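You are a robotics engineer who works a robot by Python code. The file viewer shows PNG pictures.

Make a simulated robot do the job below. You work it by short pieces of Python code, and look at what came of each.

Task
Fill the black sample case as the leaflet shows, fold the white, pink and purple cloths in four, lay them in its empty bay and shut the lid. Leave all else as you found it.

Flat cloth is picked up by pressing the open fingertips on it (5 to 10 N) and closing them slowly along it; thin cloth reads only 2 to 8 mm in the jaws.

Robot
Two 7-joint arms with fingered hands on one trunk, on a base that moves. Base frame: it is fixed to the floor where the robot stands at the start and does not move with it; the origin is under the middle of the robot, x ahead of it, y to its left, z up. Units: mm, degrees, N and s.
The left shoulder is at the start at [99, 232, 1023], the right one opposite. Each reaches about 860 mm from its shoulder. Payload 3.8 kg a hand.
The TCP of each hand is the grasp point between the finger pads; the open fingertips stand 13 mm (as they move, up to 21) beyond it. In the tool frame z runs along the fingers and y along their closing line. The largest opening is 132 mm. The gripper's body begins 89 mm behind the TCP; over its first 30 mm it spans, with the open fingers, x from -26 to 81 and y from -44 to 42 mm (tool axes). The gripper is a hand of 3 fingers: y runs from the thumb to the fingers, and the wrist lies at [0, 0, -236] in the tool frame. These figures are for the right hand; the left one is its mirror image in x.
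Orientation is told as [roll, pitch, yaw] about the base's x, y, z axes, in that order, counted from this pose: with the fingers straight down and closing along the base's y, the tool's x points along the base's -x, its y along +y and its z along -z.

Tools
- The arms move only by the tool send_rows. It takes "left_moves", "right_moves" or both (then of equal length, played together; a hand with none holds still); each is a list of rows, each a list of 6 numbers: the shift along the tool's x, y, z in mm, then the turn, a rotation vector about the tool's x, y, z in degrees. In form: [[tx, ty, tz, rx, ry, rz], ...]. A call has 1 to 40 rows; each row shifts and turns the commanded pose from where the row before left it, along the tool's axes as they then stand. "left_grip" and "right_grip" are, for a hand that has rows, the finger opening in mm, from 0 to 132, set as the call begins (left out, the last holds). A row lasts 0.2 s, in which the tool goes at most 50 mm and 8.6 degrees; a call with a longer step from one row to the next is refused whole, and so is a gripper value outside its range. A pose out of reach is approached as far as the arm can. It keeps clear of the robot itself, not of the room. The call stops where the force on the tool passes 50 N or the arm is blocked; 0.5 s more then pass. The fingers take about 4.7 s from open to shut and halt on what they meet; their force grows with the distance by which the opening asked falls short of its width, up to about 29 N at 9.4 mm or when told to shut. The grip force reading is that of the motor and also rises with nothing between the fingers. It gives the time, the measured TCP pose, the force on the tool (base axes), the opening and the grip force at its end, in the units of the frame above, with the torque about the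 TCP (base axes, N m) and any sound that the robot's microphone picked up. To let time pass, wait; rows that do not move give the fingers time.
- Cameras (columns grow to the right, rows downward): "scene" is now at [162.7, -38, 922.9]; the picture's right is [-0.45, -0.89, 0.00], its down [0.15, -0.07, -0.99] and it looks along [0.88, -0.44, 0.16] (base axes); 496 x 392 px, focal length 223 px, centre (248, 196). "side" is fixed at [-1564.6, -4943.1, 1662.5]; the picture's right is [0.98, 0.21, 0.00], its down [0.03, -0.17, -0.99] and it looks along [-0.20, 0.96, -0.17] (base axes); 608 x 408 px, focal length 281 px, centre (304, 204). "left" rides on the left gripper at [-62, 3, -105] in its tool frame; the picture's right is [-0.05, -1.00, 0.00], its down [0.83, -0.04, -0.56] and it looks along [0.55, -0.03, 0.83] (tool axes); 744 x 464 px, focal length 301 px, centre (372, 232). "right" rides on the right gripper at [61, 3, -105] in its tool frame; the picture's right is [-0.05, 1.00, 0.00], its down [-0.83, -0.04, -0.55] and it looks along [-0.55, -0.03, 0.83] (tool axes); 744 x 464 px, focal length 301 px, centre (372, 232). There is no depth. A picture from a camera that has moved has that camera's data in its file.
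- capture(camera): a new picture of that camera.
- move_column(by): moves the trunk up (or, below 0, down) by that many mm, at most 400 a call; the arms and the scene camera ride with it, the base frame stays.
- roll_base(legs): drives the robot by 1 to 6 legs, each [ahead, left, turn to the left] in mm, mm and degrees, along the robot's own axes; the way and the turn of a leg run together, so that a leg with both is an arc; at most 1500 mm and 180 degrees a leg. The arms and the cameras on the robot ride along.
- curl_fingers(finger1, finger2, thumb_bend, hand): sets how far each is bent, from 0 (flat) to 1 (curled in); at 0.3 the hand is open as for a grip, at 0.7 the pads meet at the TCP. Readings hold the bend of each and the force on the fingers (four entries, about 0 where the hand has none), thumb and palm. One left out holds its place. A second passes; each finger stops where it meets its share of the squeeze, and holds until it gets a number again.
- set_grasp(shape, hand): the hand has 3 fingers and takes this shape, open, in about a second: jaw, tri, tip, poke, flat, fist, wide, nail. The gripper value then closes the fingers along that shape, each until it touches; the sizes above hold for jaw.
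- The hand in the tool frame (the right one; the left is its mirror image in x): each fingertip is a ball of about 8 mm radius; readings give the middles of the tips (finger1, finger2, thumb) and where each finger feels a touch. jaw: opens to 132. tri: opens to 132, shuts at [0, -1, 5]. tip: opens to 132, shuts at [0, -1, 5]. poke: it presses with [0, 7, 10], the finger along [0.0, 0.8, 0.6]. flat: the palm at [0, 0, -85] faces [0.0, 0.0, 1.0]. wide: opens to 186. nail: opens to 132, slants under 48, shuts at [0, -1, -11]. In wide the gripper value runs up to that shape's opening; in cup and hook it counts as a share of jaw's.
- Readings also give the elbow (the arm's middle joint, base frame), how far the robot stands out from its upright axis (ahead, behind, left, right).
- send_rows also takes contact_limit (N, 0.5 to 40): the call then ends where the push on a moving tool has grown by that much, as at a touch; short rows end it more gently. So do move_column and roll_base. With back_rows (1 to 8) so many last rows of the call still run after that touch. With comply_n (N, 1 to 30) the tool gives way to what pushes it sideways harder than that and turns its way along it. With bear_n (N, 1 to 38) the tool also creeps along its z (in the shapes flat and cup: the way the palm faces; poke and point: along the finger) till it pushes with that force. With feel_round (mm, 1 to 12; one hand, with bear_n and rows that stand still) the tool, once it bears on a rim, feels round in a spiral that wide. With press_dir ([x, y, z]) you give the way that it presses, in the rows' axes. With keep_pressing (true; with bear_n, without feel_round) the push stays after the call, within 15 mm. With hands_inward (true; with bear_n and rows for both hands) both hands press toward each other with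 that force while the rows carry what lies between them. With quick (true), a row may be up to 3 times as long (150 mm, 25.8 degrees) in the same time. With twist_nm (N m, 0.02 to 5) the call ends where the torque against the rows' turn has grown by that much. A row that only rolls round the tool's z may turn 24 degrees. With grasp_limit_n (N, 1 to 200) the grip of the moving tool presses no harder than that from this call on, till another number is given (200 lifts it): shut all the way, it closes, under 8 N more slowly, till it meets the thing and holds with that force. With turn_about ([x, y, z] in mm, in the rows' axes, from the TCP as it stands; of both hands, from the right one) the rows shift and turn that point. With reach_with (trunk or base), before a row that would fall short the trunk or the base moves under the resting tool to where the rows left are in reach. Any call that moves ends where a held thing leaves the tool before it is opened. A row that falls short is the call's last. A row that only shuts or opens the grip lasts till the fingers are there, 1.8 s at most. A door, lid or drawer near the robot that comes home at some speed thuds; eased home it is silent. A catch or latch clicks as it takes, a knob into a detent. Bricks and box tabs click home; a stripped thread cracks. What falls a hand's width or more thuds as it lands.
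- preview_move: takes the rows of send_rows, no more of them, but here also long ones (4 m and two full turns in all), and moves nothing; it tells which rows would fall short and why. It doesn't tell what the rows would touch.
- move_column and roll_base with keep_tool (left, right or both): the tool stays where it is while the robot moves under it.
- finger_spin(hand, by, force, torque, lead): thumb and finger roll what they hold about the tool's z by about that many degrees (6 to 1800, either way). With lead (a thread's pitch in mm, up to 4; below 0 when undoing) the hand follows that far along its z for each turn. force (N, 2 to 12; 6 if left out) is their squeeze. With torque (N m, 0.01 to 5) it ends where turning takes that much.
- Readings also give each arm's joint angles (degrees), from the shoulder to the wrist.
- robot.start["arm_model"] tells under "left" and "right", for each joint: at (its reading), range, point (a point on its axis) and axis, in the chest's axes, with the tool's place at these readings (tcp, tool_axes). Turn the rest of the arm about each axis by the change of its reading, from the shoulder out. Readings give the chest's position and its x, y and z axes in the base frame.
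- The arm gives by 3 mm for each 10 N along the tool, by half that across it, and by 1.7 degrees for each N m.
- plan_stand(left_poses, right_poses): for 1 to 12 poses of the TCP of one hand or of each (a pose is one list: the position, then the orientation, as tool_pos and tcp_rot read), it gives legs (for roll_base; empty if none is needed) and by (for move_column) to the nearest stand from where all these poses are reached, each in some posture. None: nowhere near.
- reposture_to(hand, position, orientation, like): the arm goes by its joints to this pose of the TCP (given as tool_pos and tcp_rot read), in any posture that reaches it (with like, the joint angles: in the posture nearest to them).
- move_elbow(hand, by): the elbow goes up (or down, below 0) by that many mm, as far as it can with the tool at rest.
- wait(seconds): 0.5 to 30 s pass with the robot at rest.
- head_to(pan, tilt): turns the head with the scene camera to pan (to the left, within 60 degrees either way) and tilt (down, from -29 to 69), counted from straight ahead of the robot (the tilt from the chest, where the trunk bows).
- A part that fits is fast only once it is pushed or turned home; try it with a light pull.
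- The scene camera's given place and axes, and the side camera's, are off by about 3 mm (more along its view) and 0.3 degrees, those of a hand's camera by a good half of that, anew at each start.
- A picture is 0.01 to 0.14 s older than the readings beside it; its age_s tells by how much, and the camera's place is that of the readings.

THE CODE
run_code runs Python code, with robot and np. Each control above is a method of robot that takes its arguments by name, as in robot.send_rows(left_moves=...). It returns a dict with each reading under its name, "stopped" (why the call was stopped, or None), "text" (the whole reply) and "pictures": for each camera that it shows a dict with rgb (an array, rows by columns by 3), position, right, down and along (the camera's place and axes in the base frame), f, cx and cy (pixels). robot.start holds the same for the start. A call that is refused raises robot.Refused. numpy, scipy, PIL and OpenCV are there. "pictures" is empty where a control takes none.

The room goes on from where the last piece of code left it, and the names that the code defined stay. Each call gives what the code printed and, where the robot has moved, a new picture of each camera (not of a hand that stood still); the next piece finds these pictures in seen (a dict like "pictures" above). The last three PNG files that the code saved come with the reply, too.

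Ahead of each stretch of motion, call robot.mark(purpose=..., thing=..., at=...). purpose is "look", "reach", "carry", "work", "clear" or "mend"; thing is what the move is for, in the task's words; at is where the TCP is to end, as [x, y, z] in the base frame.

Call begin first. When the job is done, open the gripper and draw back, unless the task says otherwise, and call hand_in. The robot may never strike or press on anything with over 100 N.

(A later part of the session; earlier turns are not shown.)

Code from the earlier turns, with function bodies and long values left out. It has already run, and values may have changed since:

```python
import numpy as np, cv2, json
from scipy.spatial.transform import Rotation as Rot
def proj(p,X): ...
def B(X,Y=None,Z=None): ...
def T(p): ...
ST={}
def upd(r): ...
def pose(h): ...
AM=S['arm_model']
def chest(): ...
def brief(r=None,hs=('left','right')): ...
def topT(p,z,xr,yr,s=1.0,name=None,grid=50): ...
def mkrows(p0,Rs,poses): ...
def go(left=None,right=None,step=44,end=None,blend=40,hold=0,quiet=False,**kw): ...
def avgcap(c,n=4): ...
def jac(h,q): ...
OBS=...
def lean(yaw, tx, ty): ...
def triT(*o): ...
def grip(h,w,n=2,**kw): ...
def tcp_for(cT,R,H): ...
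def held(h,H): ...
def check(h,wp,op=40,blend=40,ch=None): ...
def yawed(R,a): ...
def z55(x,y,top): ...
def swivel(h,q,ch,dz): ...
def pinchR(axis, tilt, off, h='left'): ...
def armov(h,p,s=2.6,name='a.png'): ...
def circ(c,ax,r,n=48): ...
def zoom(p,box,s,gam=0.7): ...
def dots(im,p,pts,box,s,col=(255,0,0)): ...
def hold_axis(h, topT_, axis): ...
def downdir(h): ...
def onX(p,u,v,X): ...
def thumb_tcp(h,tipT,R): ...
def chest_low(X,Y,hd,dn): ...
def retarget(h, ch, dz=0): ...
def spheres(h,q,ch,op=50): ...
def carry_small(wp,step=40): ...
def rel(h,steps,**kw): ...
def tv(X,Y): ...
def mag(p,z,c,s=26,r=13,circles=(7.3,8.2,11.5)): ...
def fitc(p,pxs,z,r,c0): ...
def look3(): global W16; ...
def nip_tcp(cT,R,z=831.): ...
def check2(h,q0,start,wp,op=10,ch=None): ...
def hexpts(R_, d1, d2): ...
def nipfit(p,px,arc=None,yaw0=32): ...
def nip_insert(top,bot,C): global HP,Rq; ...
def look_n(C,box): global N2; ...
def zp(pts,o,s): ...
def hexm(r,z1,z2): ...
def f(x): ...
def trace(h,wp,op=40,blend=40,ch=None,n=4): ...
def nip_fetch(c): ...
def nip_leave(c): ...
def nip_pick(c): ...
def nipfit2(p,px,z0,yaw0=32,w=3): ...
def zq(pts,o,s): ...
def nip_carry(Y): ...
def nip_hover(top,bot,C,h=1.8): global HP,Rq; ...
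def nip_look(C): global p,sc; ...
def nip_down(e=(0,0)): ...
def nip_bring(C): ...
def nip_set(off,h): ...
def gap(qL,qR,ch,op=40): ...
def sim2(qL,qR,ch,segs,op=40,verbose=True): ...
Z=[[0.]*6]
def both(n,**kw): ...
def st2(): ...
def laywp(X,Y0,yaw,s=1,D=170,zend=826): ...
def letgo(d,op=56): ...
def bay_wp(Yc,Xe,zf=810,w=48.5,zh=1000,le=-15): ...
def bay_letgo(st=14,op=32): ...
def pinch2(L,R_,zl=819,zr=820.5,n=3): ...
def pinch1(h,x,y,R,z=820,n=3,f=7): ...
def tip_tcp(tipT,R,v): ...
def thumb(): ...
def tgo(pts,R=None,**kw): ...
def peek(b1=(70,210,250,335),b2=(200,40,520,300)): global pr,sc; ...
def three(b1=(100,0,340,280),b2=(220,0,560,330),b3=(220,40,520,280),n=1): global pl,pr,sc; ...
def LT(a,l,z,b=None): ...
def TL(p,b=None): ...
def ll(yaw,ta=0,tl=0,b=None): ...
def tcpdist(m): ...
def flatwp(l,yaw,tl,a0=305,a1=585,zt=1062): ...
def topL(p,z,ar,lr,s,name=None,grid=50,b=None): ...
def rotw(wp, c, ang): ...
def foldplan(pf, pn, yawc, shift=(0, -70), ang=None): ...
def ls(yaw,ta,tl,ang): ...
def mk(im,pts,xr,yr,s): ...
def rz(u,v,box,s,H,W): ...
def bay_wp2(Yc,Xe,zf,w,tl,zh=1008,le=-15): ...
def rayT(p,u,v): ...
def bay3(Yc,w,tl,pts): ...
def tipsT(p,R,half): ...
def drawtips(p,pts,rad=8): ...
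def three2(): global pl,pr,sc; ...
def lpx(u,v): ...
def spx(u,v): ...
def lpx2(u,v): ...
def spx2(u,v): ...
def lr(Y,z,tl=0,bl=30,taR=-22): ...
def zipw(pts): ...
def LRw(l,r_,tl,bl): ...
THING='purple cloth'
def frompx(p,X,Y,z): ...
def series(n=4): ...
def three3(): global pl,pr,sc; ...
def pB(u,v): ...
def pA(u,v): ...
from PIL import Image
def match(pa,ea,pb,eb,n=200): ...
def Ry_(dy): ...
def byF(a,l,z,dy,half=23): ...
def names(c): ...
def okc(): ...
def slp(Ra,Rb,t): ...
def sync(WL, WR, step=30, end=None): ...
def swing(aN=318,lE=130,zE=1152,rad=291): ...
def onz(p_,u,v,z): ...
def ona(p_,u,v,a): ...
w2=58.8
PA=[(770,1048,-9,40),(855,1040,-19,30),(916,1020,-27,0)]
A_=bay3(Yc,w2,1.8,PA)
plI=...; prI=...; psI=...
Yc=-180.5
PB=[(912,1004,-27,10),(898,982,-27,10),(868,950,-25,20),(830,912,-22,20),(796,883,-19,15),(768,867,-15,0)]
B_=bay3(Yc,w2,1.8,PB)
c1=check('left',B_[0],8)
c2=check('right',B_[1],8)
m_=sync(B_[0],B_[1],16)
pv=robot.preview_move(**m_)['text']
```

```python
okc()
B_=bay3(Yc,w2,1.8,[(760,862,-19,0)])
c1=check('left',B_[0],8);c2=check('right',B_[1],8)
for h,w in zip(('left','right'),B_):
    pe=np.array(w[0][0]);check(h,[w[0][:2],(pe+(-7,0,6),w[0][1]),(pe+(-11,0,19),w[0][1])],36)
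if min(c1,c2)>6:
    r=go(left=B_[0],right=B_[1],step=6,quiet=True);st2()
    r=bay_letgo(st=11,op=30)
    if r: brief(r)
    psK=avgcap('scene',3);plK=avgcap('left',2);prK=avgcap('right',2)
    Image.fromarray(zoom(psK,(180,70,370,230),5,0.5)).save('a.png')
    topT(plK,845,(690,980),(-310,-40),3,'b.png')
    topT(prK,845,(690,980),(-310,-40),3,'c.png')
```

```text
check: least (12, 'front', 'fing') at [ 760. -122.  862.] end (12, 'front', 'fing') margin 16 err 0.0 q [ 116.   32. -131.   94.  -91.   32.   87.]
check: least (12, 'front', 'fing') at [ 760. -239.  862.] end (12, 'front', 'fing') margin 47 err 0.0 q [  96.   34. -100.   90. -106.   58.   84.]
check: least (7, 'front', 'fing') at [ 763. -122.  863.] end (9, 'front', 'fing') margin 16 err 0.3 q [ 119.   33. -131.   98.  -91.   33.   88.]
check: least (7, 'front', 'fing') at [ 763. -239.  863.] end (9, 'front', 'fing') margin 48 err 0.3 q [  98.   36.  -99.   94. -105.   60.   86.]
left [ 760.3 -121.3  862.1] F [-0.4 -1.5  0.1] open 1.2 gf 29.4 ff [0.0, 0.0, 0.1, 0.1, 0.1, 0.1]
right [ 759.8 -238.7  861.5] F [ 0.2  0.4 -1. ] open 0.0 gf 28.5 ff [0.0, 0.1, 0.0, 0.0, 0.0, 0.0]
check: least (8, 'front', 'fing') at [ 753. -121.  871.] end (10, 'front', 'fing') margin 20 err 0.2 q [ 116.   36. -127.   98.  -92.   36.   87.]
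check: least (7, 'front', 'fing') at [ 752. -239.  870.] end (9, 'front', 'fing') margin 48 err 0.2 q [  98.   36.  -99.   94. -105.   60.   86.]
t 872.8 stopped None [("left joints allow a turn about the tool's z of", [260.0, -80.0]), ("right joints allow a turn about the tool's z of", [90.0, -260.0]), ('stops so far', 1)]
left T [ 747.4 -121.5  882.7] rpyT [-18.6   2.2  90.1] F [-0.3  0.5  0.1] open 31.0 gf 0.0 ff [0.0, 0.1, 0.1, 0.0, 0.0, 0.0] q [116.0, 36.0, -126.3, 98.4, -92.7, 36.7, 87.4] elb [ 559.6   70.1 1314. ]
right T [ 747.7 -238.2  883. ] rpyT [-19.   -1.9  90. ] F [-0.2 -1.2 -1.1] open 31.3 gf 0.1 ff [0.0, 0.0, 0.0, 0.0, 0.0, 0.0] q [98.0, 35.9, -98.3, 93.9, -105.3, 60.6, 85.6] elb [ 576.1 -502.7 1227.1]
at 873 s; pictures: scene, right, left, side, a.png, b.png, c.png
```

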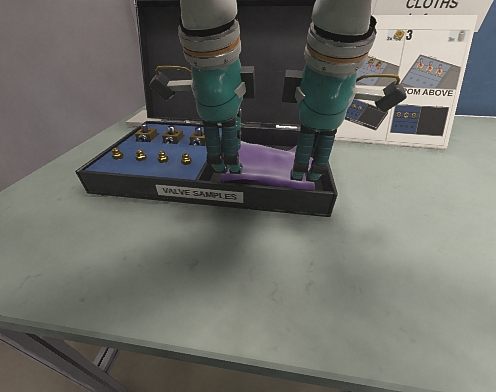

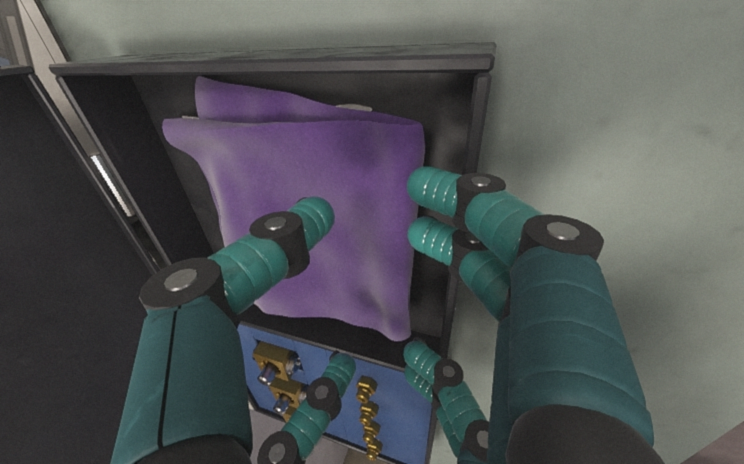

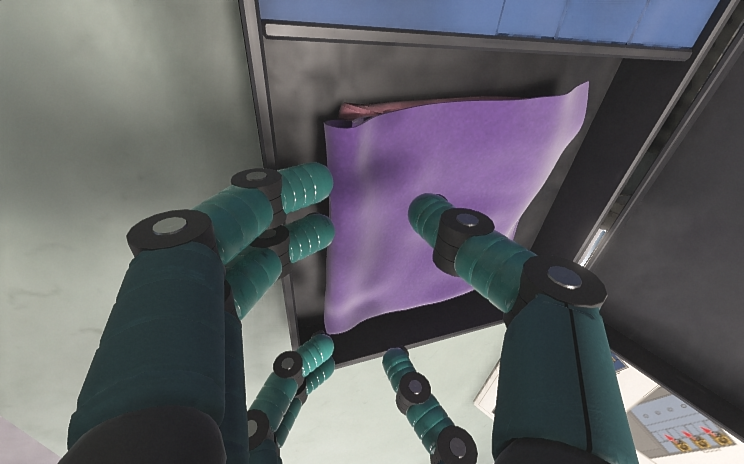

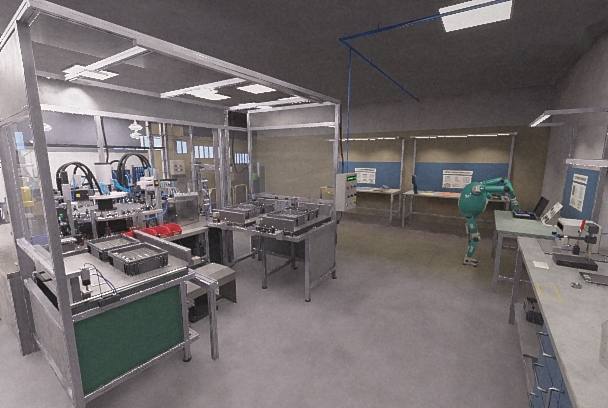

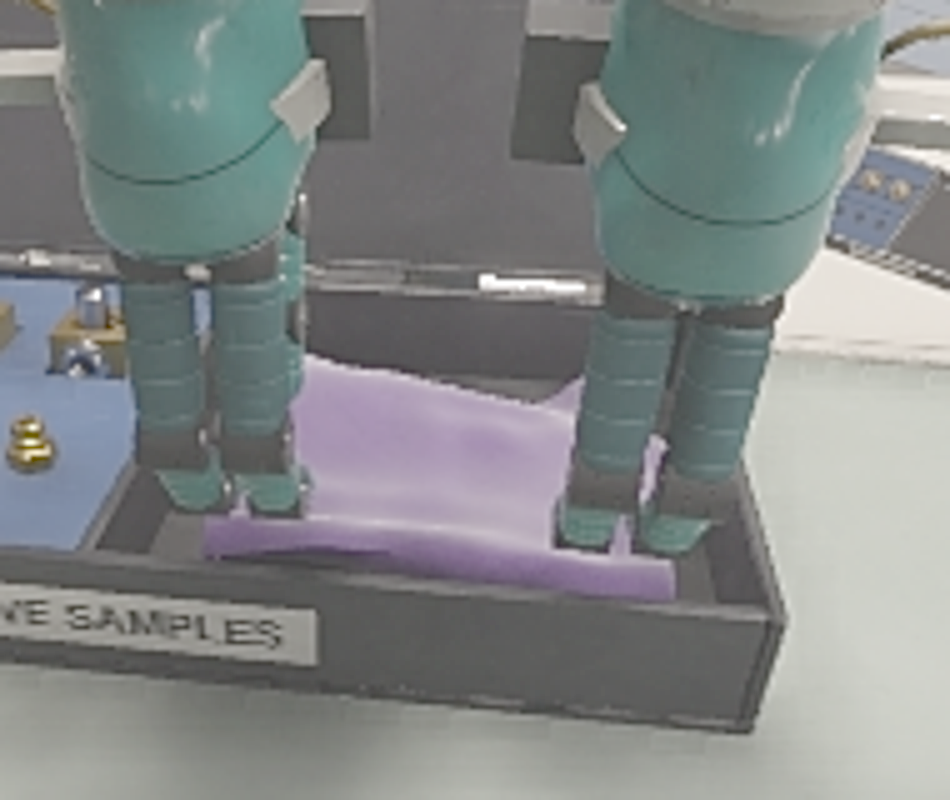

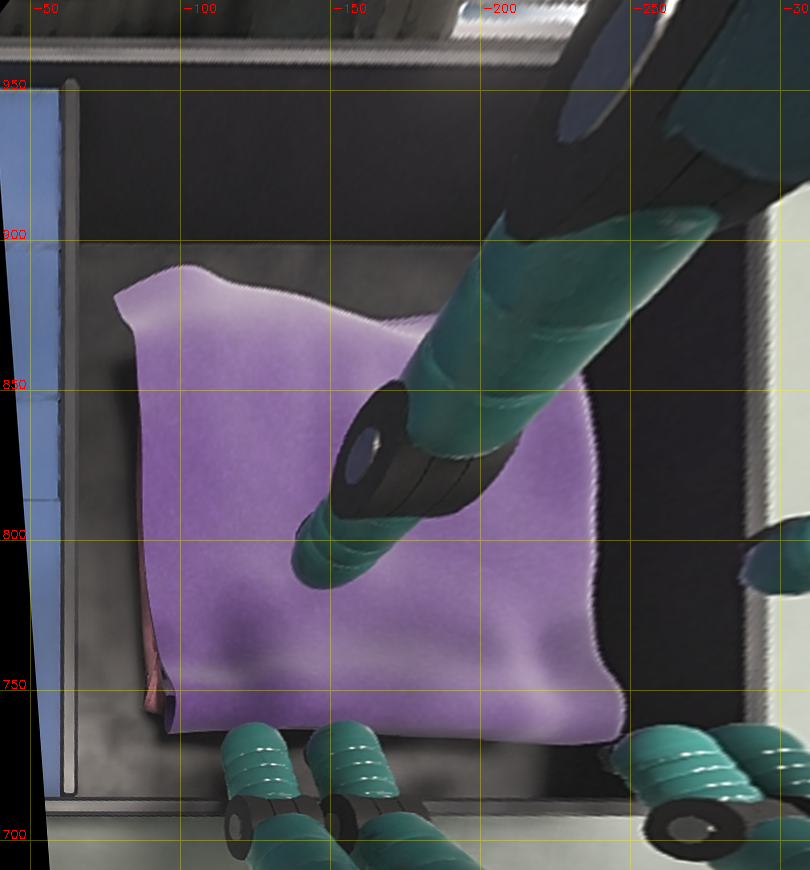

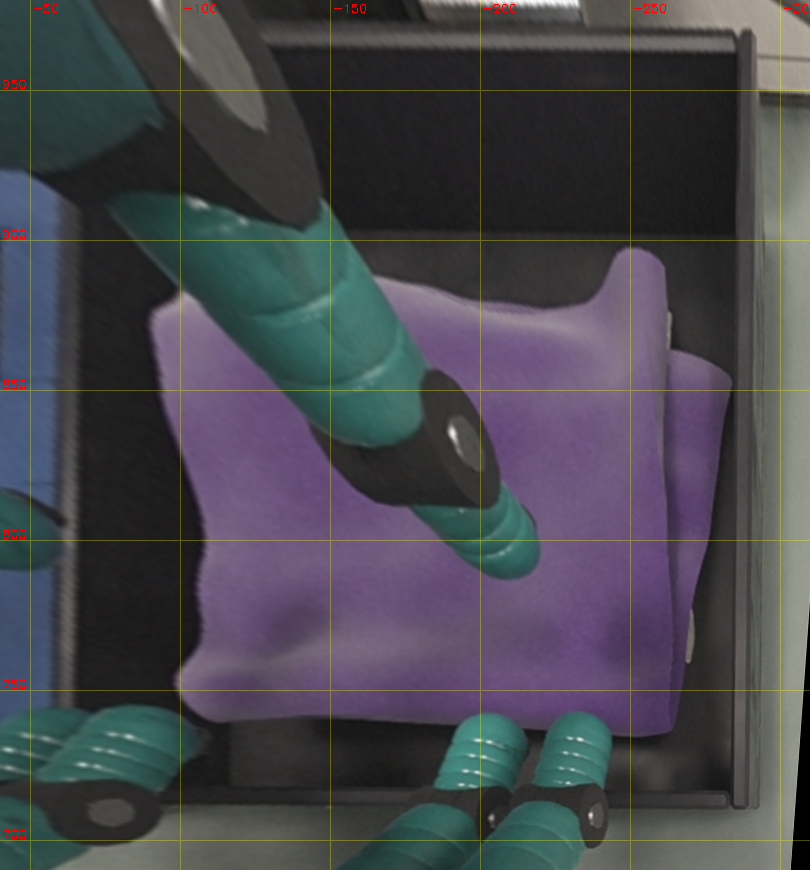

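```python
okc()
THING='lid of the black sample case'
WL=[((750,-120,925),lean(90,-20,2)),((830,-100,1020),lean(90,-30,1)),((925,-72,1100),lean(90,-42,0))]
WR=[((742,-242,925),lean(90,-19,-2)),((690,-320,985),lean(90,-18,-5)),((620,-410,1010),lean(90,-18,-10))]
c1=check('left',WL,80);c2=check('right',WR,50)
m_=sync(WL,WR,36)
pv=robot.preview_move(**m_)['text'];print(pv[:100])
if pv.startswith('every row') and min(c1,c2)>-12:
    robot.mark(purpose="reach",thing=THING,at=list(B(1060,-68,1090)))
    m1={k:v[:2] for k,v in m_.items()};m2={k:v[2:] for k,v in m_.items()}
    print(np.sum(m1['left_moves'],0))
```

```text
check: least (14, 'front', 'fing') at [ 748. -121.  897.] end (80, 'lid', 'fing') margin 21 err 0.3 q [ 125.   42. -122.   76.  -87.   41.   64.]
check: least (18, 'front', 'fing') at [ 746. -239.  897.] end (185, 'table', 'fing') margin 8 err 0.3 q [104.  85. -94. 136. -94.  60.  76.]
every row is in reach
left fingertips at the last pose, as now bent (base frame): [[828.0, -387.0, 1
[ -0.2 -19.4 -45.    2.   -0.2   0.2]
at 873 s; pictures: scene, side
```

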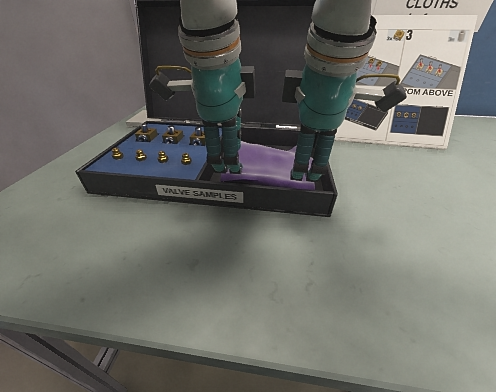

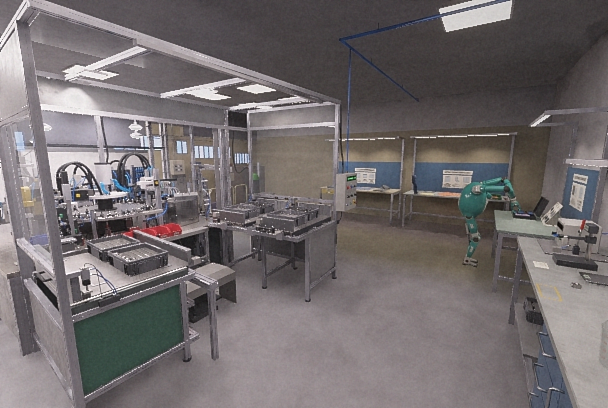

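```python
okc()
WR=[((742,-242,925),lean(90,-19,-2)),((745,-330,985),lean(90,-18,-12)),((750,-430,1000),lean(90,-18,-25))]
c2=check('right',WR,50)
m_=sync(WL,WR,36)
pv=robot.preview_move(**m_)['text'];print(pv[:100])
if pv.startswith('every row') and c2>8:
    robot.mark(purpose="reach",thing=THING,at=list(B(1060,-68,1090)))
    r=upd(robot.send_rows(left_grip=80,**m_));brief(r)
    r=upd(robot.head_to(pan=12,tilt=20))
    psL=avgcap('scene',4);plL=avgcap('left',3);prL=avgcap('right',3)
    topT(plL,835,(690,980),(-310,-40),3,'a.png')
    topT(prL,835,(690,980),(-310,-40),3,'b.png')
    Image.fromarray(zoom(psL,(130,80,400,300),4,0.5)).save('c.png')
```

```text
check: least (19, 'front', 'fing') at [ 746. -240.  898.] end (173, 'table', 'fing') margin 37 err 0.3 q [ 91.  79. -86. 105. -74.  48.  44.]
every row is in reach
left fingertips at the last pose, as now bent (base frame): [[828.0, -387.0, 1
t 875.8 stopped None [("left joints allow a turn about the tool's z of", [230.0, -110.0]), ("right joints allow a turn about the tool's z of", [130.0, -210.0]), ('stops so far', 1)]
left T [ 926.   -73.6 1098.7] rpyT [-42.1  -0.3  89.9] F [0.  0.5 0.2] open 79.4 gf 0.1 ff [0.1, 0.1, 0.0, 0.1, 0.0, 0.1] q [124.4, 41.9, -121.9, 75.7, -87.1, 40.9, 63.6] elb [ 533.3   87.8 1365. ]
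right T [ 750.8 -430.5  999. ] rpyT [-18.3 -24.9  90.5] F [ 0.2 -1.3 -1.1] open 31.3 gf 0.1 ff [0.1, 0.0, 0.0, 0.1, 0.0, 0.1] q [90.6, 79.5, -86.7, 104.4, -73.6, 47.4, 42.9] elb [ 442.8 -701.2 1263.1]
at 877 s; pictures: scene, right, left, side, a.png, b.png, c.png
```

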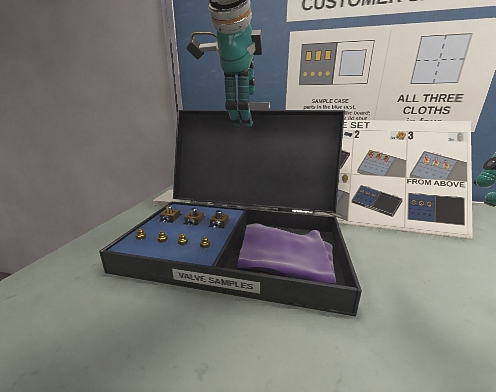

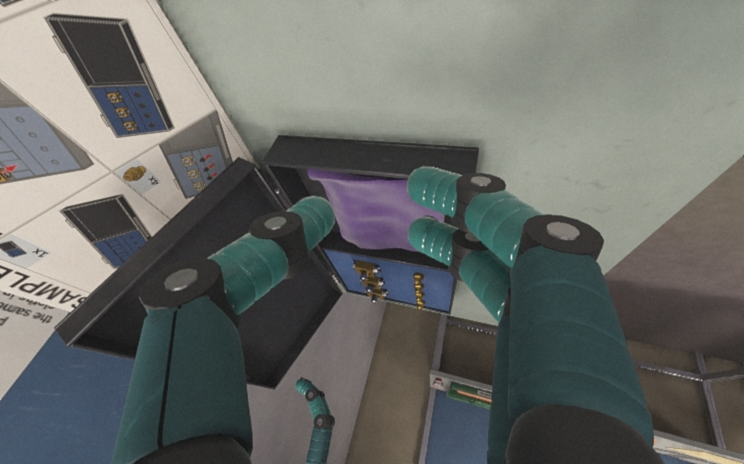

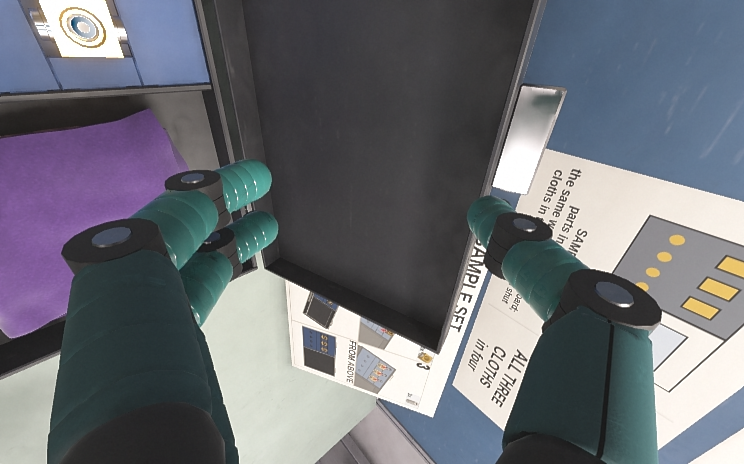

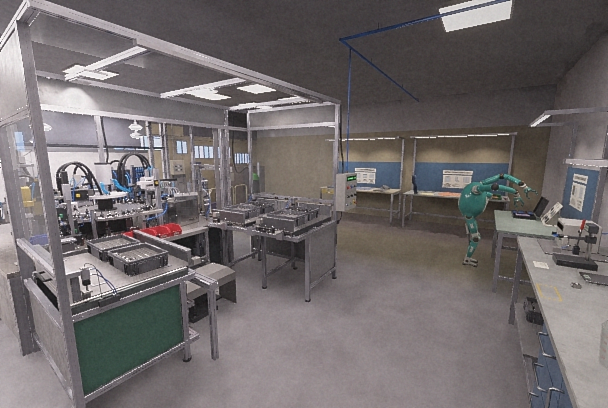

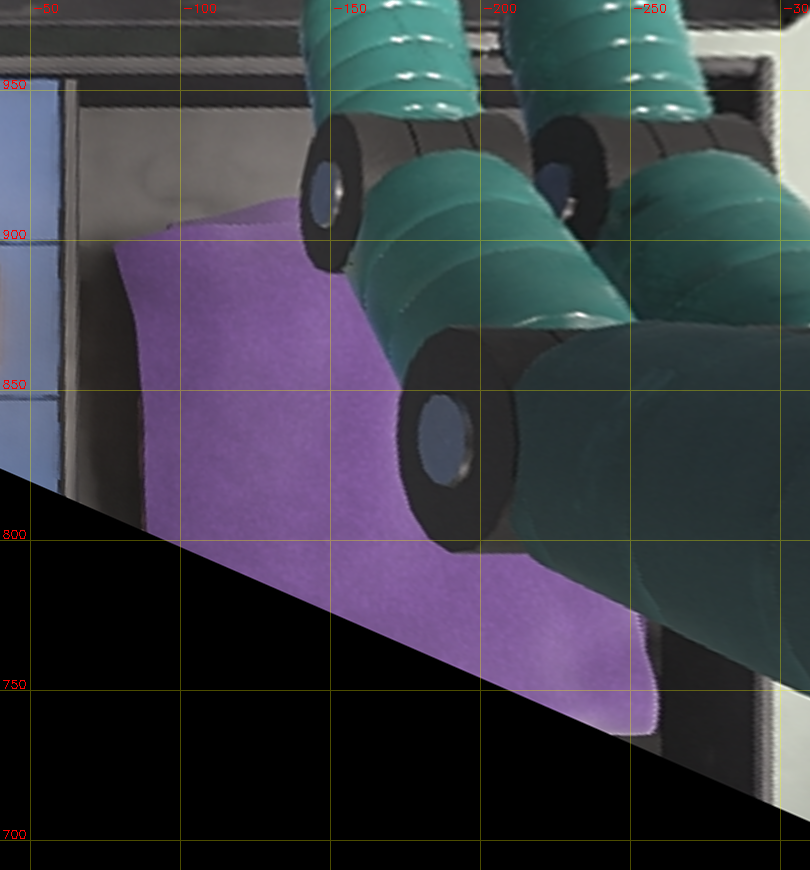

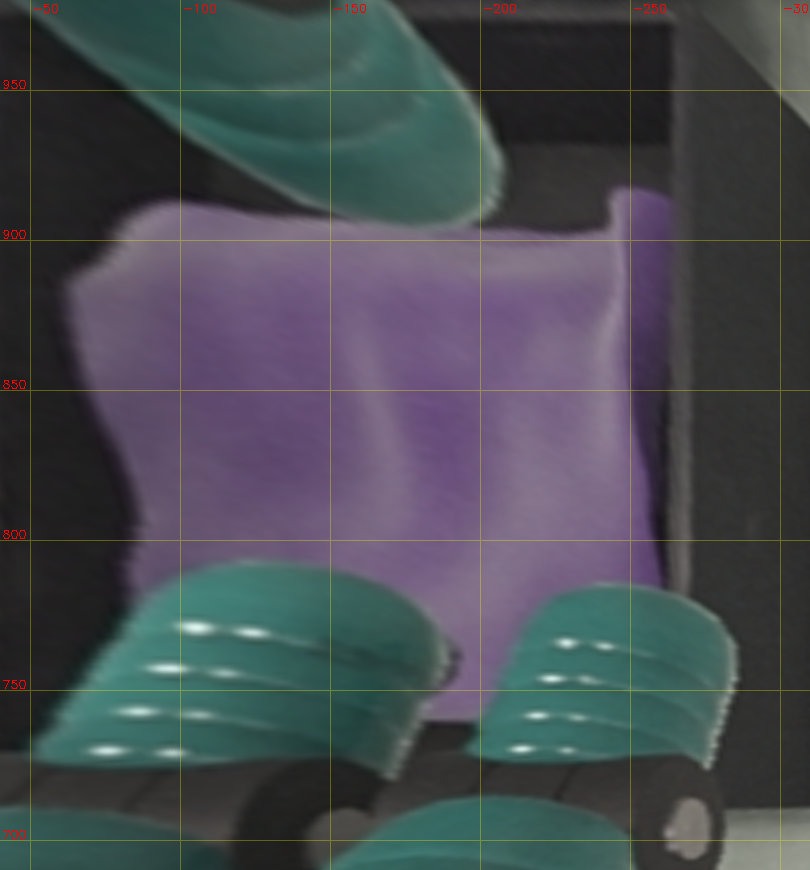

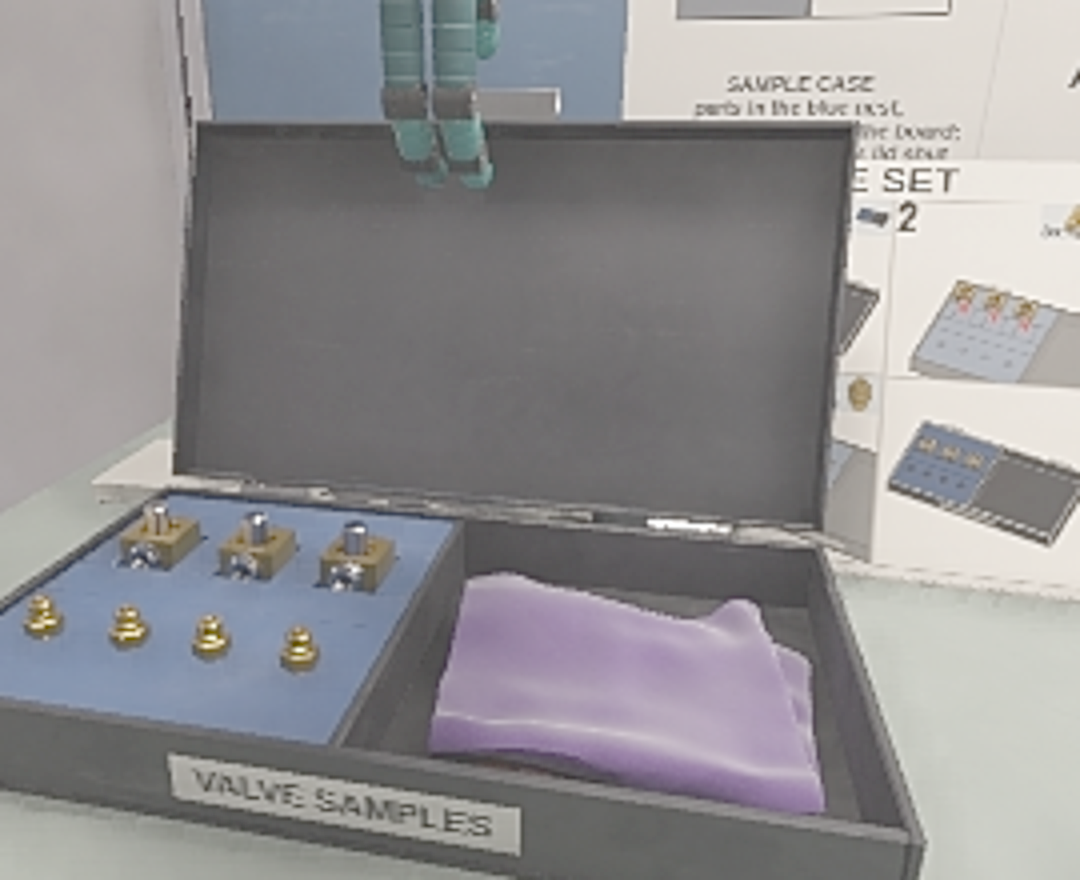

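```python
okc()
Image.fromarray(zoom(plL,(460,50,600,220),6,0.6)).save('a.png')
Image.fromarray(zoom(psL,(220,85,360,135),8,0.5)).save('b.png')
Image.fromarray(zoom(prL,(30,120,320,400),3.6,0.45)).save('c.png')
print('tab top right',*triT((plL,527,193),(psL,269.7,102.5)))
print('lip right',*triT((plL,438,352),(psL,343,110.7)),*triT((plL,438,352),(prL,68,345)))
print(T(plL['position']),T(psL['position']),T(prL['position']))
```

```text
tab top right [1069.7 -106.  1111.5] [4.9, 4.9]
lip right [1041.7 -287.5 1090.8] [4.0, 4.0] [1044.6 -290.3 1089.3] [3.4, 3.4]
[ 852.6  -12.7 1174.5] [ 434.5 -186.6 1086.7] [ 715.9 -528.  1062.6]
at 877 s; pictures: a.png, b.png, c.png
```

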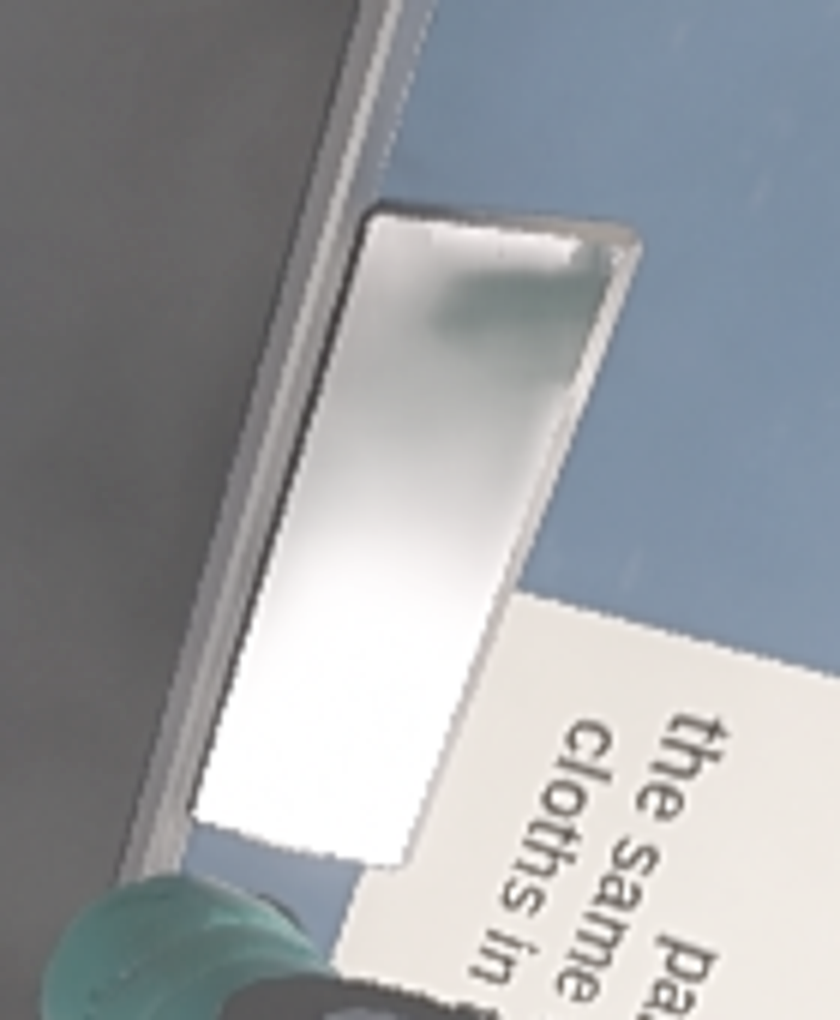

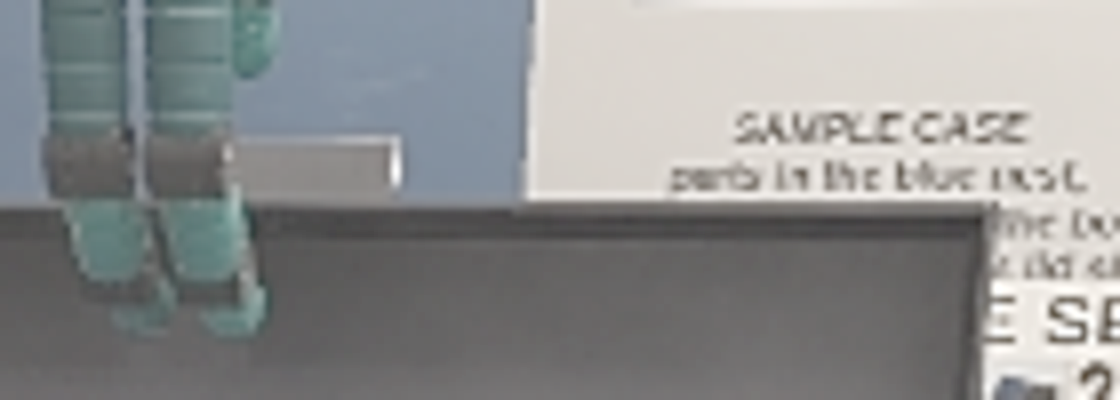

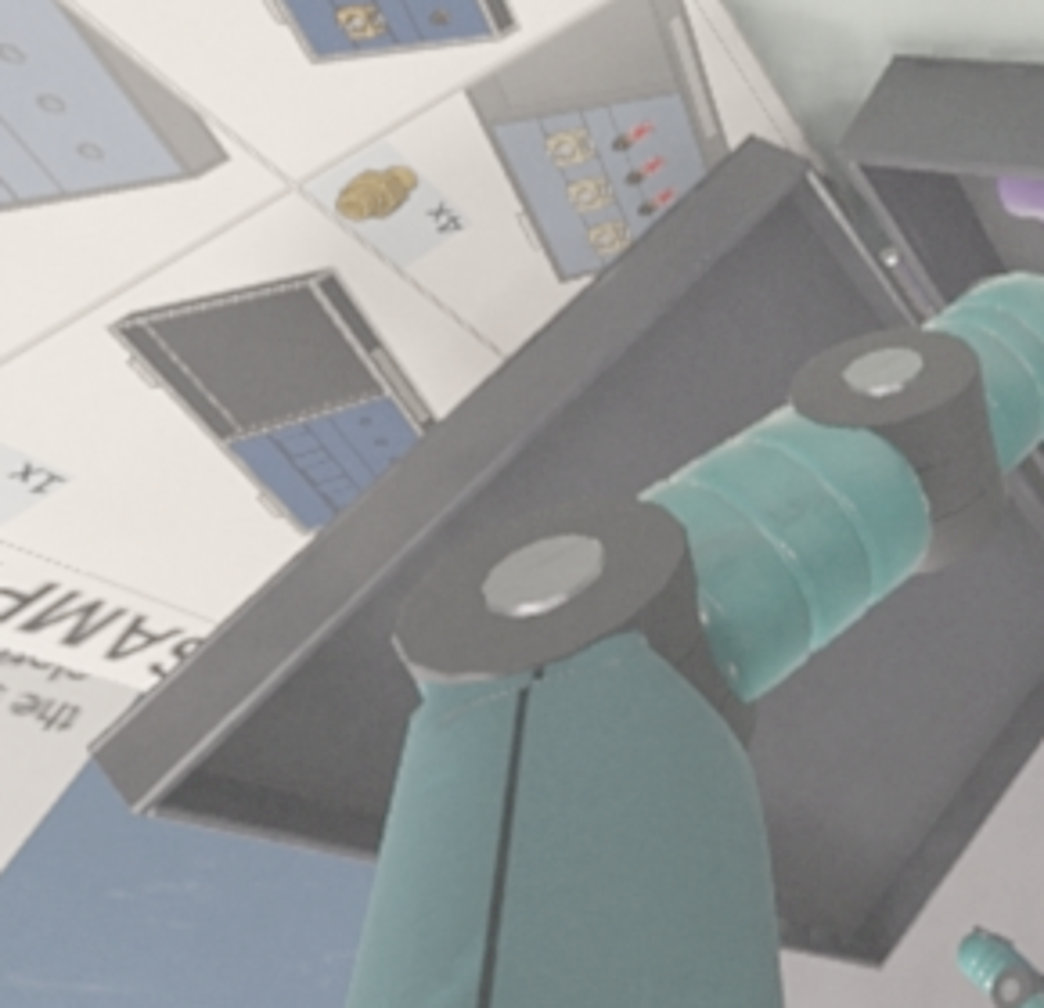

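```python
okc()
def onk(p_,u,v,k,val):
    o_,d_=rayT(p_,u,v);return o_+d_*(val-o_[k])/d_[k]
for Yv in(-284,-287):
    print(Yv,[onk(prL,u,v,1,Yv) for u,v in[(68.5,345.5),(55,327.5),(254,168),(239,158),(265,163.5),(278,135.5),(478,148)]])
print('scene lip',onk(psL,179.5,110.7,0,1042),onk(psL,343,110.7,0,1042),'tab',onk(psL,269.7,102.2,0,1066))
for Xv in(1055,1060,1065,1070):
    print(Xv,'top',onk(plL,565,89,0,Xv),onk(plL,526,194,0,Xv),'base',onk(plL,522,86,0,Xv-8),onk(plL,492,187,0,Xv-8))
for Yv in(-278,-282): print(Yv,[onk(plL,u,v,1,Yv) for u,v in[(438,352),(266,268),(257,268)]])
```

```text
-284 [array([1053.8, -284. , 1093.7]), array([1085. , -284. , 1083.7]), array([ 970.8, -284. ,  858.1]), array([1001.4, -284. ,  843.9]), array([ 959.2, -284. ,  849.4]), array([ 964.4, -284. ,  799.2]), array([ 711.5, -284. ,  801.4])]
-287 [array([1049.6, -287. , 1093.3]), array([1080.5, -287. , 1083.5]), array([ 967.6, -287. ,  860.6]), array([ 997.9, -287. ,  846.6]), array([ 956.2, -287. ,  852. ]), array([ 961.3, -287. ,  802.5]), array([ 711.5, -287. ,  804.6])]
scene lip [1042.   138.  1095.7] [1042.  -289.  1094.5] tab [1066.  -109.2 1116.2]
1055 top [1055.   -33.6 1111.8] [1055.   -98.1 1111.5] base [1047.   -34.3 1091.3] [1047.   -98.5 1091. ]
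1060 top [1060.   -34.1 1110.3] [1060.  -100.2 1109.9] base [1052.   -34.9 1089.1] [1052.  -100.7 1088.8]
1065 top [1065.   -34.6 1108.7] [1065.  -102.3 1108.4] base [1057.   -35.5 1087. ] [1057.  -102.9 1086.7]
1070 top [1070.   -35.2 1107.2] [1070.  -104.4 1106.8] base [1062.   -36.  1084.9] [1062.  -105.1 1084.5]
-278 [array([1036.3, -278. , 1089.7]), array([ 962.8, -278. ,  862.8]), array([ 953.8, -278. ,  855.5])]
-282 [array([1039.1, -282. , 1088.4]), array([ 964.4, -282. ,  858.1]), array([ 955.3, -282. ,  850.6])]
at 877 s; pictures: none, as the robot has not moved
```

```python
okc()
HNG=np.array([963.,851.5]);YT=-64.
def uv(th): t=np.radians(th);return np.array([-np.cos(t),np.sin(t)]),np.array([np.sin(t),np.cos(t)])
def lidpt(th,u,n): a,b=uv(th);return HNG+u*a+n*b
def zt(p_): t=np.radians(p_);return np.array([np.cos(t),-np.sin(t)]),np.array([np.sin(t),np.cos(t)])
def tcp_by_thumb(th,u,n,p_,op): z_,t_=zt(p_);return lidpt(th,u,n)-4*z_-(op/2+8.5)*t_
def balls(P_,p_,op):
    z_,t_=zt(p_);out={}
    k1=(np.interp(op,[0,31,79],[16,34,55]),np.interp(op,[0,31,79],[-13.7,-13.4,-16.5]));k2=(np.interp(op,[0,31,79],[38,52,61]),np.interp(op,[0,31,79],[-40,-44.6,-50]))
    for nm,s_,tip in(('thumb',1,(op/2+8.5,4)),('fing',-1,(op/2+8,5))):
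        c=[P_+s_*y*t_+z*z_ for y,z in(tip,k1,k2)]
        out[nm]=[(c[0]+(c[1]-c[0])*t,8+(1.5 if t==1 else 0)) for t in np.linspace(0,1,6)]+[(c[1]+(c[2]-c[1])*t,9+3*t) for t in np.linspace(.2,1,5)]
    return out
RECT={'tab':(252,276,17,21),'wall':(249,252,0,33),'top':(7,252,30,33)}
def gaps(th,P_,p_,op):
    a,b=uv(th);res={}
    for nm,bl in balls(P_,p_,op).items():
        for k,(u0,u1,n0,n1) in RECT.items():
            res[nm[0]+'-'+k]=round(min(np.hypot(max(u0-(c-HNG)@a,0,(c-HNG)@a-u1),max(n0-(c-HNG)@b,0,(c-HNG)@b-n1))-r_ for c,r_ in bl),1)
    return res
def hp(P_,p_): return ((P_[0],YT,P_[1]),lean(90,p_-90,0))
for th,u,n,p_,op in[(108,278,36,35,66),(104,277,33,41,66),(99,274,31.5,48,66),(93,272,30.5,56,50),(87,271,30,63,36),(82,271,30,68,30),(82,271,30,68,20),(80,270,30,69,12),(70,268,31,65,10),(45,266,31,52,10),(20,265,31,36,10),(0,264,31,24,10)]:
    P_=tcp_by_thumb(th,u,n,p_,op);w_=P_-236*zt(p_)[0];sh=T(chest()[0]+chest()[1]@np.array(jac('left',np.array(ST['left_joint angles'],float))[3][1]))
    print(th,p_,op,P_.round(),'reach',round(np.linalg.norm([w_[0]-sh[0],YT-sh[1],w_[1]-sh[2]])),gaps(th,P_,p_,op))
print(sh)
```

```text
108 35 66 [1056. 1073.] reach 614 {'t-tab': np.float64(3.1), 't-wall': np.float64(18.2), 't-top': np.float64(18.2), 'f-tab': np.float64(45.4), 'f-wall': np.float64(42.2), 'f-top': np.float64(9.2)}
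104 41 66 [1032. 1084.] reach 606 {'t-tab': np.float64(1.8), 't-wall': np.float64(17.0), 't-top': np.float64(17.0), 'f-tab': np.float64(45.1), 'f-wall': np.float64(38.1), 'f-top': np.float64(25.6)}
99 48 66 [1003. 1092.] reach 600 {'t-tab': np.float64(0.3), 't-wall': np.float64(14.0), 't-top': np.float64(14.0), 'f-tab': np.float64(48.3), 'f-wall': np.float64(36.3), 'f-top': np.float64(41.6)}
93 56 50 [ 978. 1106.] reach 604 {'t-tab': np.float64(0.7), 't-wall': np.float64(12.0), 't-top': np.float64(12.0), 'f-tab': np.float64(36.2), 'f-wall': np.float64(20.3), 'f-top': np.float64(44.0)}
87 63 36 [ 953. 1115.] reach 609 {'t-tab': np.float64(1.0), 't-wall': np.float64(11.0), 't-top': np.float64(11.0), 'f-tab': np.float64(26.7), 'f-wall': np.float64(9.6), 'f-top': np.float64(39.6)}
82 68 30 [ 932. 1119.] reach 608 {'t-tab': np.float64(1.0), 't-wall': np.float64(11.0), 't-top': np.float64(11.0), 'f-tab': np.float64(23.9), 'f-wall': np.float64(8.3), 'f-top': np.float64(37.4)}
82 68 20 [ 936. 1121.] reach 613 {'t-tab': np.float64(1.0), 't-wall': np.float64(11.0), 't-top': np.float64(11.0), 'f-tab': np.float64(14.2), 'f-wall': np.float64(2.6), 'f-top': np.float64(28.4)}
80 69 12 [ 931. 1121.] reach 612 {'t-tab': np.float64(1.0), 't-wall': np.float64(10.0), 't-top': np.float64(10.0), 'f-tab': np.float64(6.8), 'f-wall': np.float64(3.6), 'f-top': np.float64(22.1)}
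70 65 10 [ 887. 1112.] reach 551 {'t-tab': np.float64(2.0), 't-wall': np.float64(8.0), 't-top': np.float64(8.0), 'f-tab': np.float64(4.3), 'f-wall': np.float64(4.7), 'f-top': np.float64(20.3)}
45 52 10 [ 784. 1056.] reach 395 {'t-tab': np.float64(2.0), 't-wall': np.float64(6.0), 't-top': np.float64(6.0), 'f-tab': np.float64(4.4), 'f-wall': np.float64(8.2), 'f-top': np.float64(22.2)}
20 36 10 [713. 963.] reach 303 {'t-tab': np.float64(2.0), 't-wall': np.float64(5.0), 't-top': np.float64(5.0), 'f-tab': np.float64(3.7), 'f-wall': np.float64(11.3), 'f-top': np.float64(23.4)}
0 24 10 [690. 872.] reach 340 {'t-tab': np.float64(2.0), 't-wall': np.float64(4.0), 't-top': np.float64(4.0), 'f-tab': np.float64(2.6), 'f-wall': np.float64(13.9), 'f-top': np.float64(24.2)}
[ 255.2   27.2 1210.8]
at 877 s; pictures: none, as the robot has not moved
```

```python
okc()
KEY=[(108,278,36,35,66),(104,277,33,41,66),(99,274,31.5,48,66),(93,272,30.5,56,50),(87,271,30,63,36),(82,271,30,68,30),(80,271,30,69,12),(70,269,31,65,10),(58,268,31,58,10),(45,267,31,51,10),(32,266,31,44,10),(20,266,31,37,10),(10,265,31,31,10),(0,265,31,26,10)]
P0_=tcp_by_thumb(*KEY[0])
APP=[hp(np.array([1000.,1103]),39),hp(P0_+(-13,21),35),hp(P0_,35)]
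poses=APP+[hp(tcp_by_thumb(*k),k[3]) for k in KEY[1:]]
rows=mkrows(*pose('left'),[(B(w[0]),w[1]) for w in poses])
print(robot.preview_move(left_moves=rows)['text'])
obs_keep={k:OBS.pop(k) for k in('lid','tab')}
check('left',poses,10)
OBS.update(obs_keep)
for t in np.linspace(0,1,8):
    P_=np.array([1000.,1103])*(1-t)+(P0_+(-13,21))*t;print(P_.round(),gaps(108,P_,39-4*t,66))
print(np.array(AM['left']['range']))
```

```text
left hand would fall short: row 16 (row 16: joint 3, 5 at its end (1 is at the shoulder); short by 24.0 mm and 3.0 degrees; another posture of the arm reaches the last pose; with reach_with the robot looks for a place from which the rows are in reach)
left fingertips at the last pose, as now bent (base frame): [[607.0, -291.0, 828.0], [598.0, -313.0, 828.0], [642.0, -317.0, 916.0]]
check: least (5, 'nest', 'fing') at [688. -64. 872.] end (5, 'nest', 'fing') margin 0 err 4.5 q [ 111.   18. -147.  127. -164.   89.  170.]
[1000. 1103.] {'t-tab': np.float64(34.6), 't-wall': np.float64(35.2), 't-top': np.float64(56.8), 'f-tab': np.float64(73.0), 'f-wall': np.float64(57.1), 'f-top': np.float64(74.6)}
[1006. 1102.] {'t-tab': np.float64(29.3), 't-wall': np.float64(33.0), 't-top': np.float64(52.5), 'f-tab': np.float64(67.0), 'f-wall': np.float64(51.5), 'f-top': np.float64(67.9)}
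[1012. 1100.] {'t-tab': np.float64(24.2), 't-wall': np.float64(31.6), 't-top': np.float64(48.6), 'f-tab': np.float64(61.2), 'f-wall': np.float64(46.1), 'f-top': np.float64(61.3)}
[1018. 1099.] {'t-tab': np.float64(19.5), 't-wall': np.float64(31.1), 't-top': np.float64(44.9), 'f-tab': np.float64(55.5), 'f-wall': np.float64(41.1), 'f-top': np.float64(54.6)}
[1025. 1098.] {'t-tab': np.float64(15.3), 't-wall': np.float64(31.4), 't-top': np.float64(41.8), 'f-tab': np.float64(50.1), 'f-wall': np.float64(36.4), 'f-top': np.float64(48.0)}
[1031. 1097.] {'t-tab': np.float64(12.0), 't-wall': np.float64(32.3), 't-top': np.float64(39.2), 'f-tab': np.float64(44.9), 'f-wall': np.float64(32.4), 'f-top': np.float64(41.3)}
[1037. 1095.] {'t-tab': np.float64(10.0), 't-wall': np.float64(33.1), 't-top': np.float64(37.2), 'f-tab': np.float64(40.1), 'f-wall': np.float64(29.1), 'f-top': np.float64(34.7)}
[1043. 1094.] {'t-tab': np.float64(10.0), 't-wall': np.float64(34.0), 't-top': np.float64(35.9), 'f-tab': np.float64(35.8), 'f-wall': np.float64(26.8), 'f-top': np.float64(28.0)}
[[ -66.  170.]
 [ -23.  147.]
 [-147.  147.]
 [   2.  144.]
 [-164.  164.]
 [-115.  115.]
 [-172.  172.]]
at 877 s; pictures: scene, side
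```

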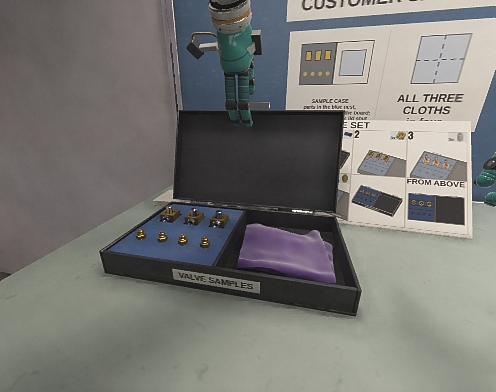

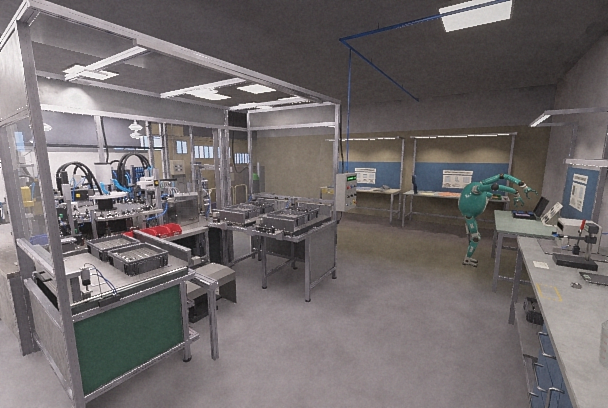

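```python
okc()
def tcp_by_fing(th,u,n,p_,op): z_,t_=zt(p_);return lidpt(th,u,n)-5*z_+(op/2+8)*t_
def hq(P_,p_,th,psi,Y=None):
    # psi: turn about the lid's normal, wrist to the left
    b=uv(th)[1];axis=B(b[0],0,b[1]);return ((P_[0],YT if Y is None else Y,P_[1]),Rot.from_rotvec(-np.radians(psi)*axis).as_matrix()@lean(90,p_-90,0))
obs_keep={k:OBS.pop(k) for k in('lid','tab')}
for pe,psi in[(26,0),(34,0),(26,12),(32,12),(26,-12),(32,-12),(38,0)]:
    tail=[hq(tcp_by_fing(th,266,8.5,pe+(69-pe)*th/80,12),pe+(69-pe)*th/80,th,psi*(1-th/80)) for th in(70,58,45,32,20,10,0)]
    poses=APP+[hp(tcp_by_thumb(*k),k[3]) for k in KEY[1:7]]+tail
    rows=mkrows(*pose('left'),[(B(w[0]),w[1]) for w in poses])
    print(pe,psi,robot.preview_move(left_moves=rows)['text'].split('\n')[0][:150]);check('left',poses,10)
OBS.update(obs_keep)
```

```text
26 0 left hand would fall short: row 16 (row 16: joint 3, 5 at its end (1 is at the shoulder); short by 24.0 mm and 3.0 degrees; another posture of the arm
check: least (1, 'nest', 'fing') at [699. -64. 875.] end (1, 'nest', 'fing') margin 0 err 4.9 q [ 111.   18. -147.  125. -164.   87.  169.]
34 0 every row is in reach
check: least (-2, 'nest', 'fing') at [701. -64. 874.] end (-2, 'nest', 'fing') margin 0 err 0.5 q [ 116.   23. -147.  126. -164.   75.  167.]
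26 12 left hand would fall short: row 15, 16 (row 15: joint 5 at its end (1 is at the shoulder); short by 41.0 mm and 5.0 degrees; another posture of the ar
check: least (-1, 'nest', 'fing') at [699. -64. 875.] end (-1, 'nest', 'fing') margin 0 err 53.9 q [  -4.  -23.    5.  126. -164.   56.  -38.]
32 12 left hand would fall short: row 15, 16 (row 15: joint 5 at its end (1 is at the shoulder); short by 17.0 mm and 2.0 degrees; another posture of the ar
check: least (-4, 'nest', 'fing') at [700. -64. 875.] end (-4, 'nest', 'fing') margin 0 err 42.2 q [  22.   48.  -35.  128. -164.   63.   48.]
26 -12 every row is in reach
check: least (0, 'nest', 'fing') at [699. -64. 875.] end (0, 'nest', 'fing') margin 7 err 0.3 q [ 102.   26. -132.  122. -157.   95.  157.]
32 -12 every row is in reach
check: least (-1, 'nest', 'fing') at [700. -64. 875.] end (-1, 'nest', 'fing') margin 10 err 0.3 q [ 104.   30. -130.  123. -154.   88.  154.]
38 0 every row is in reach
check: least (-3, 'nest', 'fing') at [702. -64. 874.] end (-3, 'nest', 'fing') margin 0 err 0.3 q [ 107.   38. -133.  127. -164.   74.  146.]
at 877 s; pictures: scene, side
```

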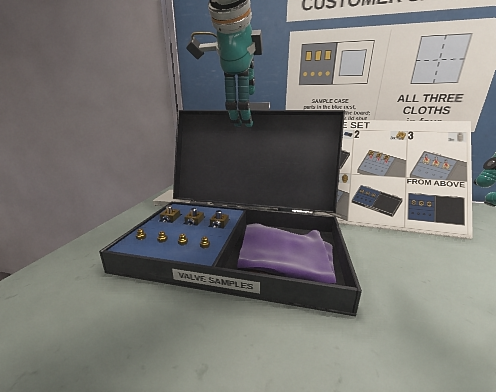

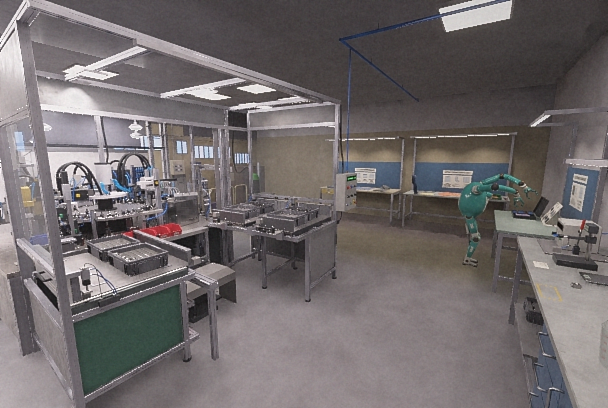

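```python
okc()
robot.mark(purpose="reach",thing=THING,at=list(B(APP[2][0])))
r=go(left=[APP[0]+(20,),APP[1]],step=24,end=6,left_grip=66)
plM=avgcap('left',3);psM=avgcap('scene',3)
def drawlid(p_,th):
    im=p_['rgb'].copy()
    for Yv in(-34.6,-102.3):
        for (u0,u1,n0,n1) in [RECT['tab']]:
            q=[lidpt(th,u,n) for u,n in((u0,n0),(u1,n0),(u1,n1),(u0,n1))]
            for x in q:
                u,v=proj(p_,B(x[0],Yv,x[1]));cv2.circle(im,(int(round(u)),int(round(v))),1,(255,0,0),-1)
    for u_,n_ in((252,0),(252,33)):
        x=lidpt(th,u_,n_)
        for Yv in np.arange(-280,20,15):
            u,v=proj(p_,B(x[0],Yv,x[1]));cv2.circle(im,(int(round(u)),int(round(v))),1,(255,255,0),-1)
    q=dict(p_);q['rgb']=im;return q
Image.fromarray(zoom(drawlid(plM,108.1),(260,20,620,380),3,0.6)).save('a.png')
print(ST['left_fingertips'])
```

```text
t 878.9 stopped None [("left joints allow a turn about the tool's z of", [220.0, -120.0]), ('stops so far', 1)]
left T [1043.4  -63.4 1094. ] rpyT [-55.   -0.1  89.8] F [-0.3  0.3  0.6] open 65.4 gf 0.1 ff [0.0, 0.1, 0.0, 0.0, 0.1, 0.0] q [109.9, 29.2, -117.0, 41.8, -88.3, 31.4, 51.0] elb [ 573.3   40.1 1276. ]
[[-11.2, 40.8, 4.3], [11.2, 40.9, 4.6], [0.3, -41.9, 4.3]]
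at 879 s; pictures: scene, left, side, a.png
```

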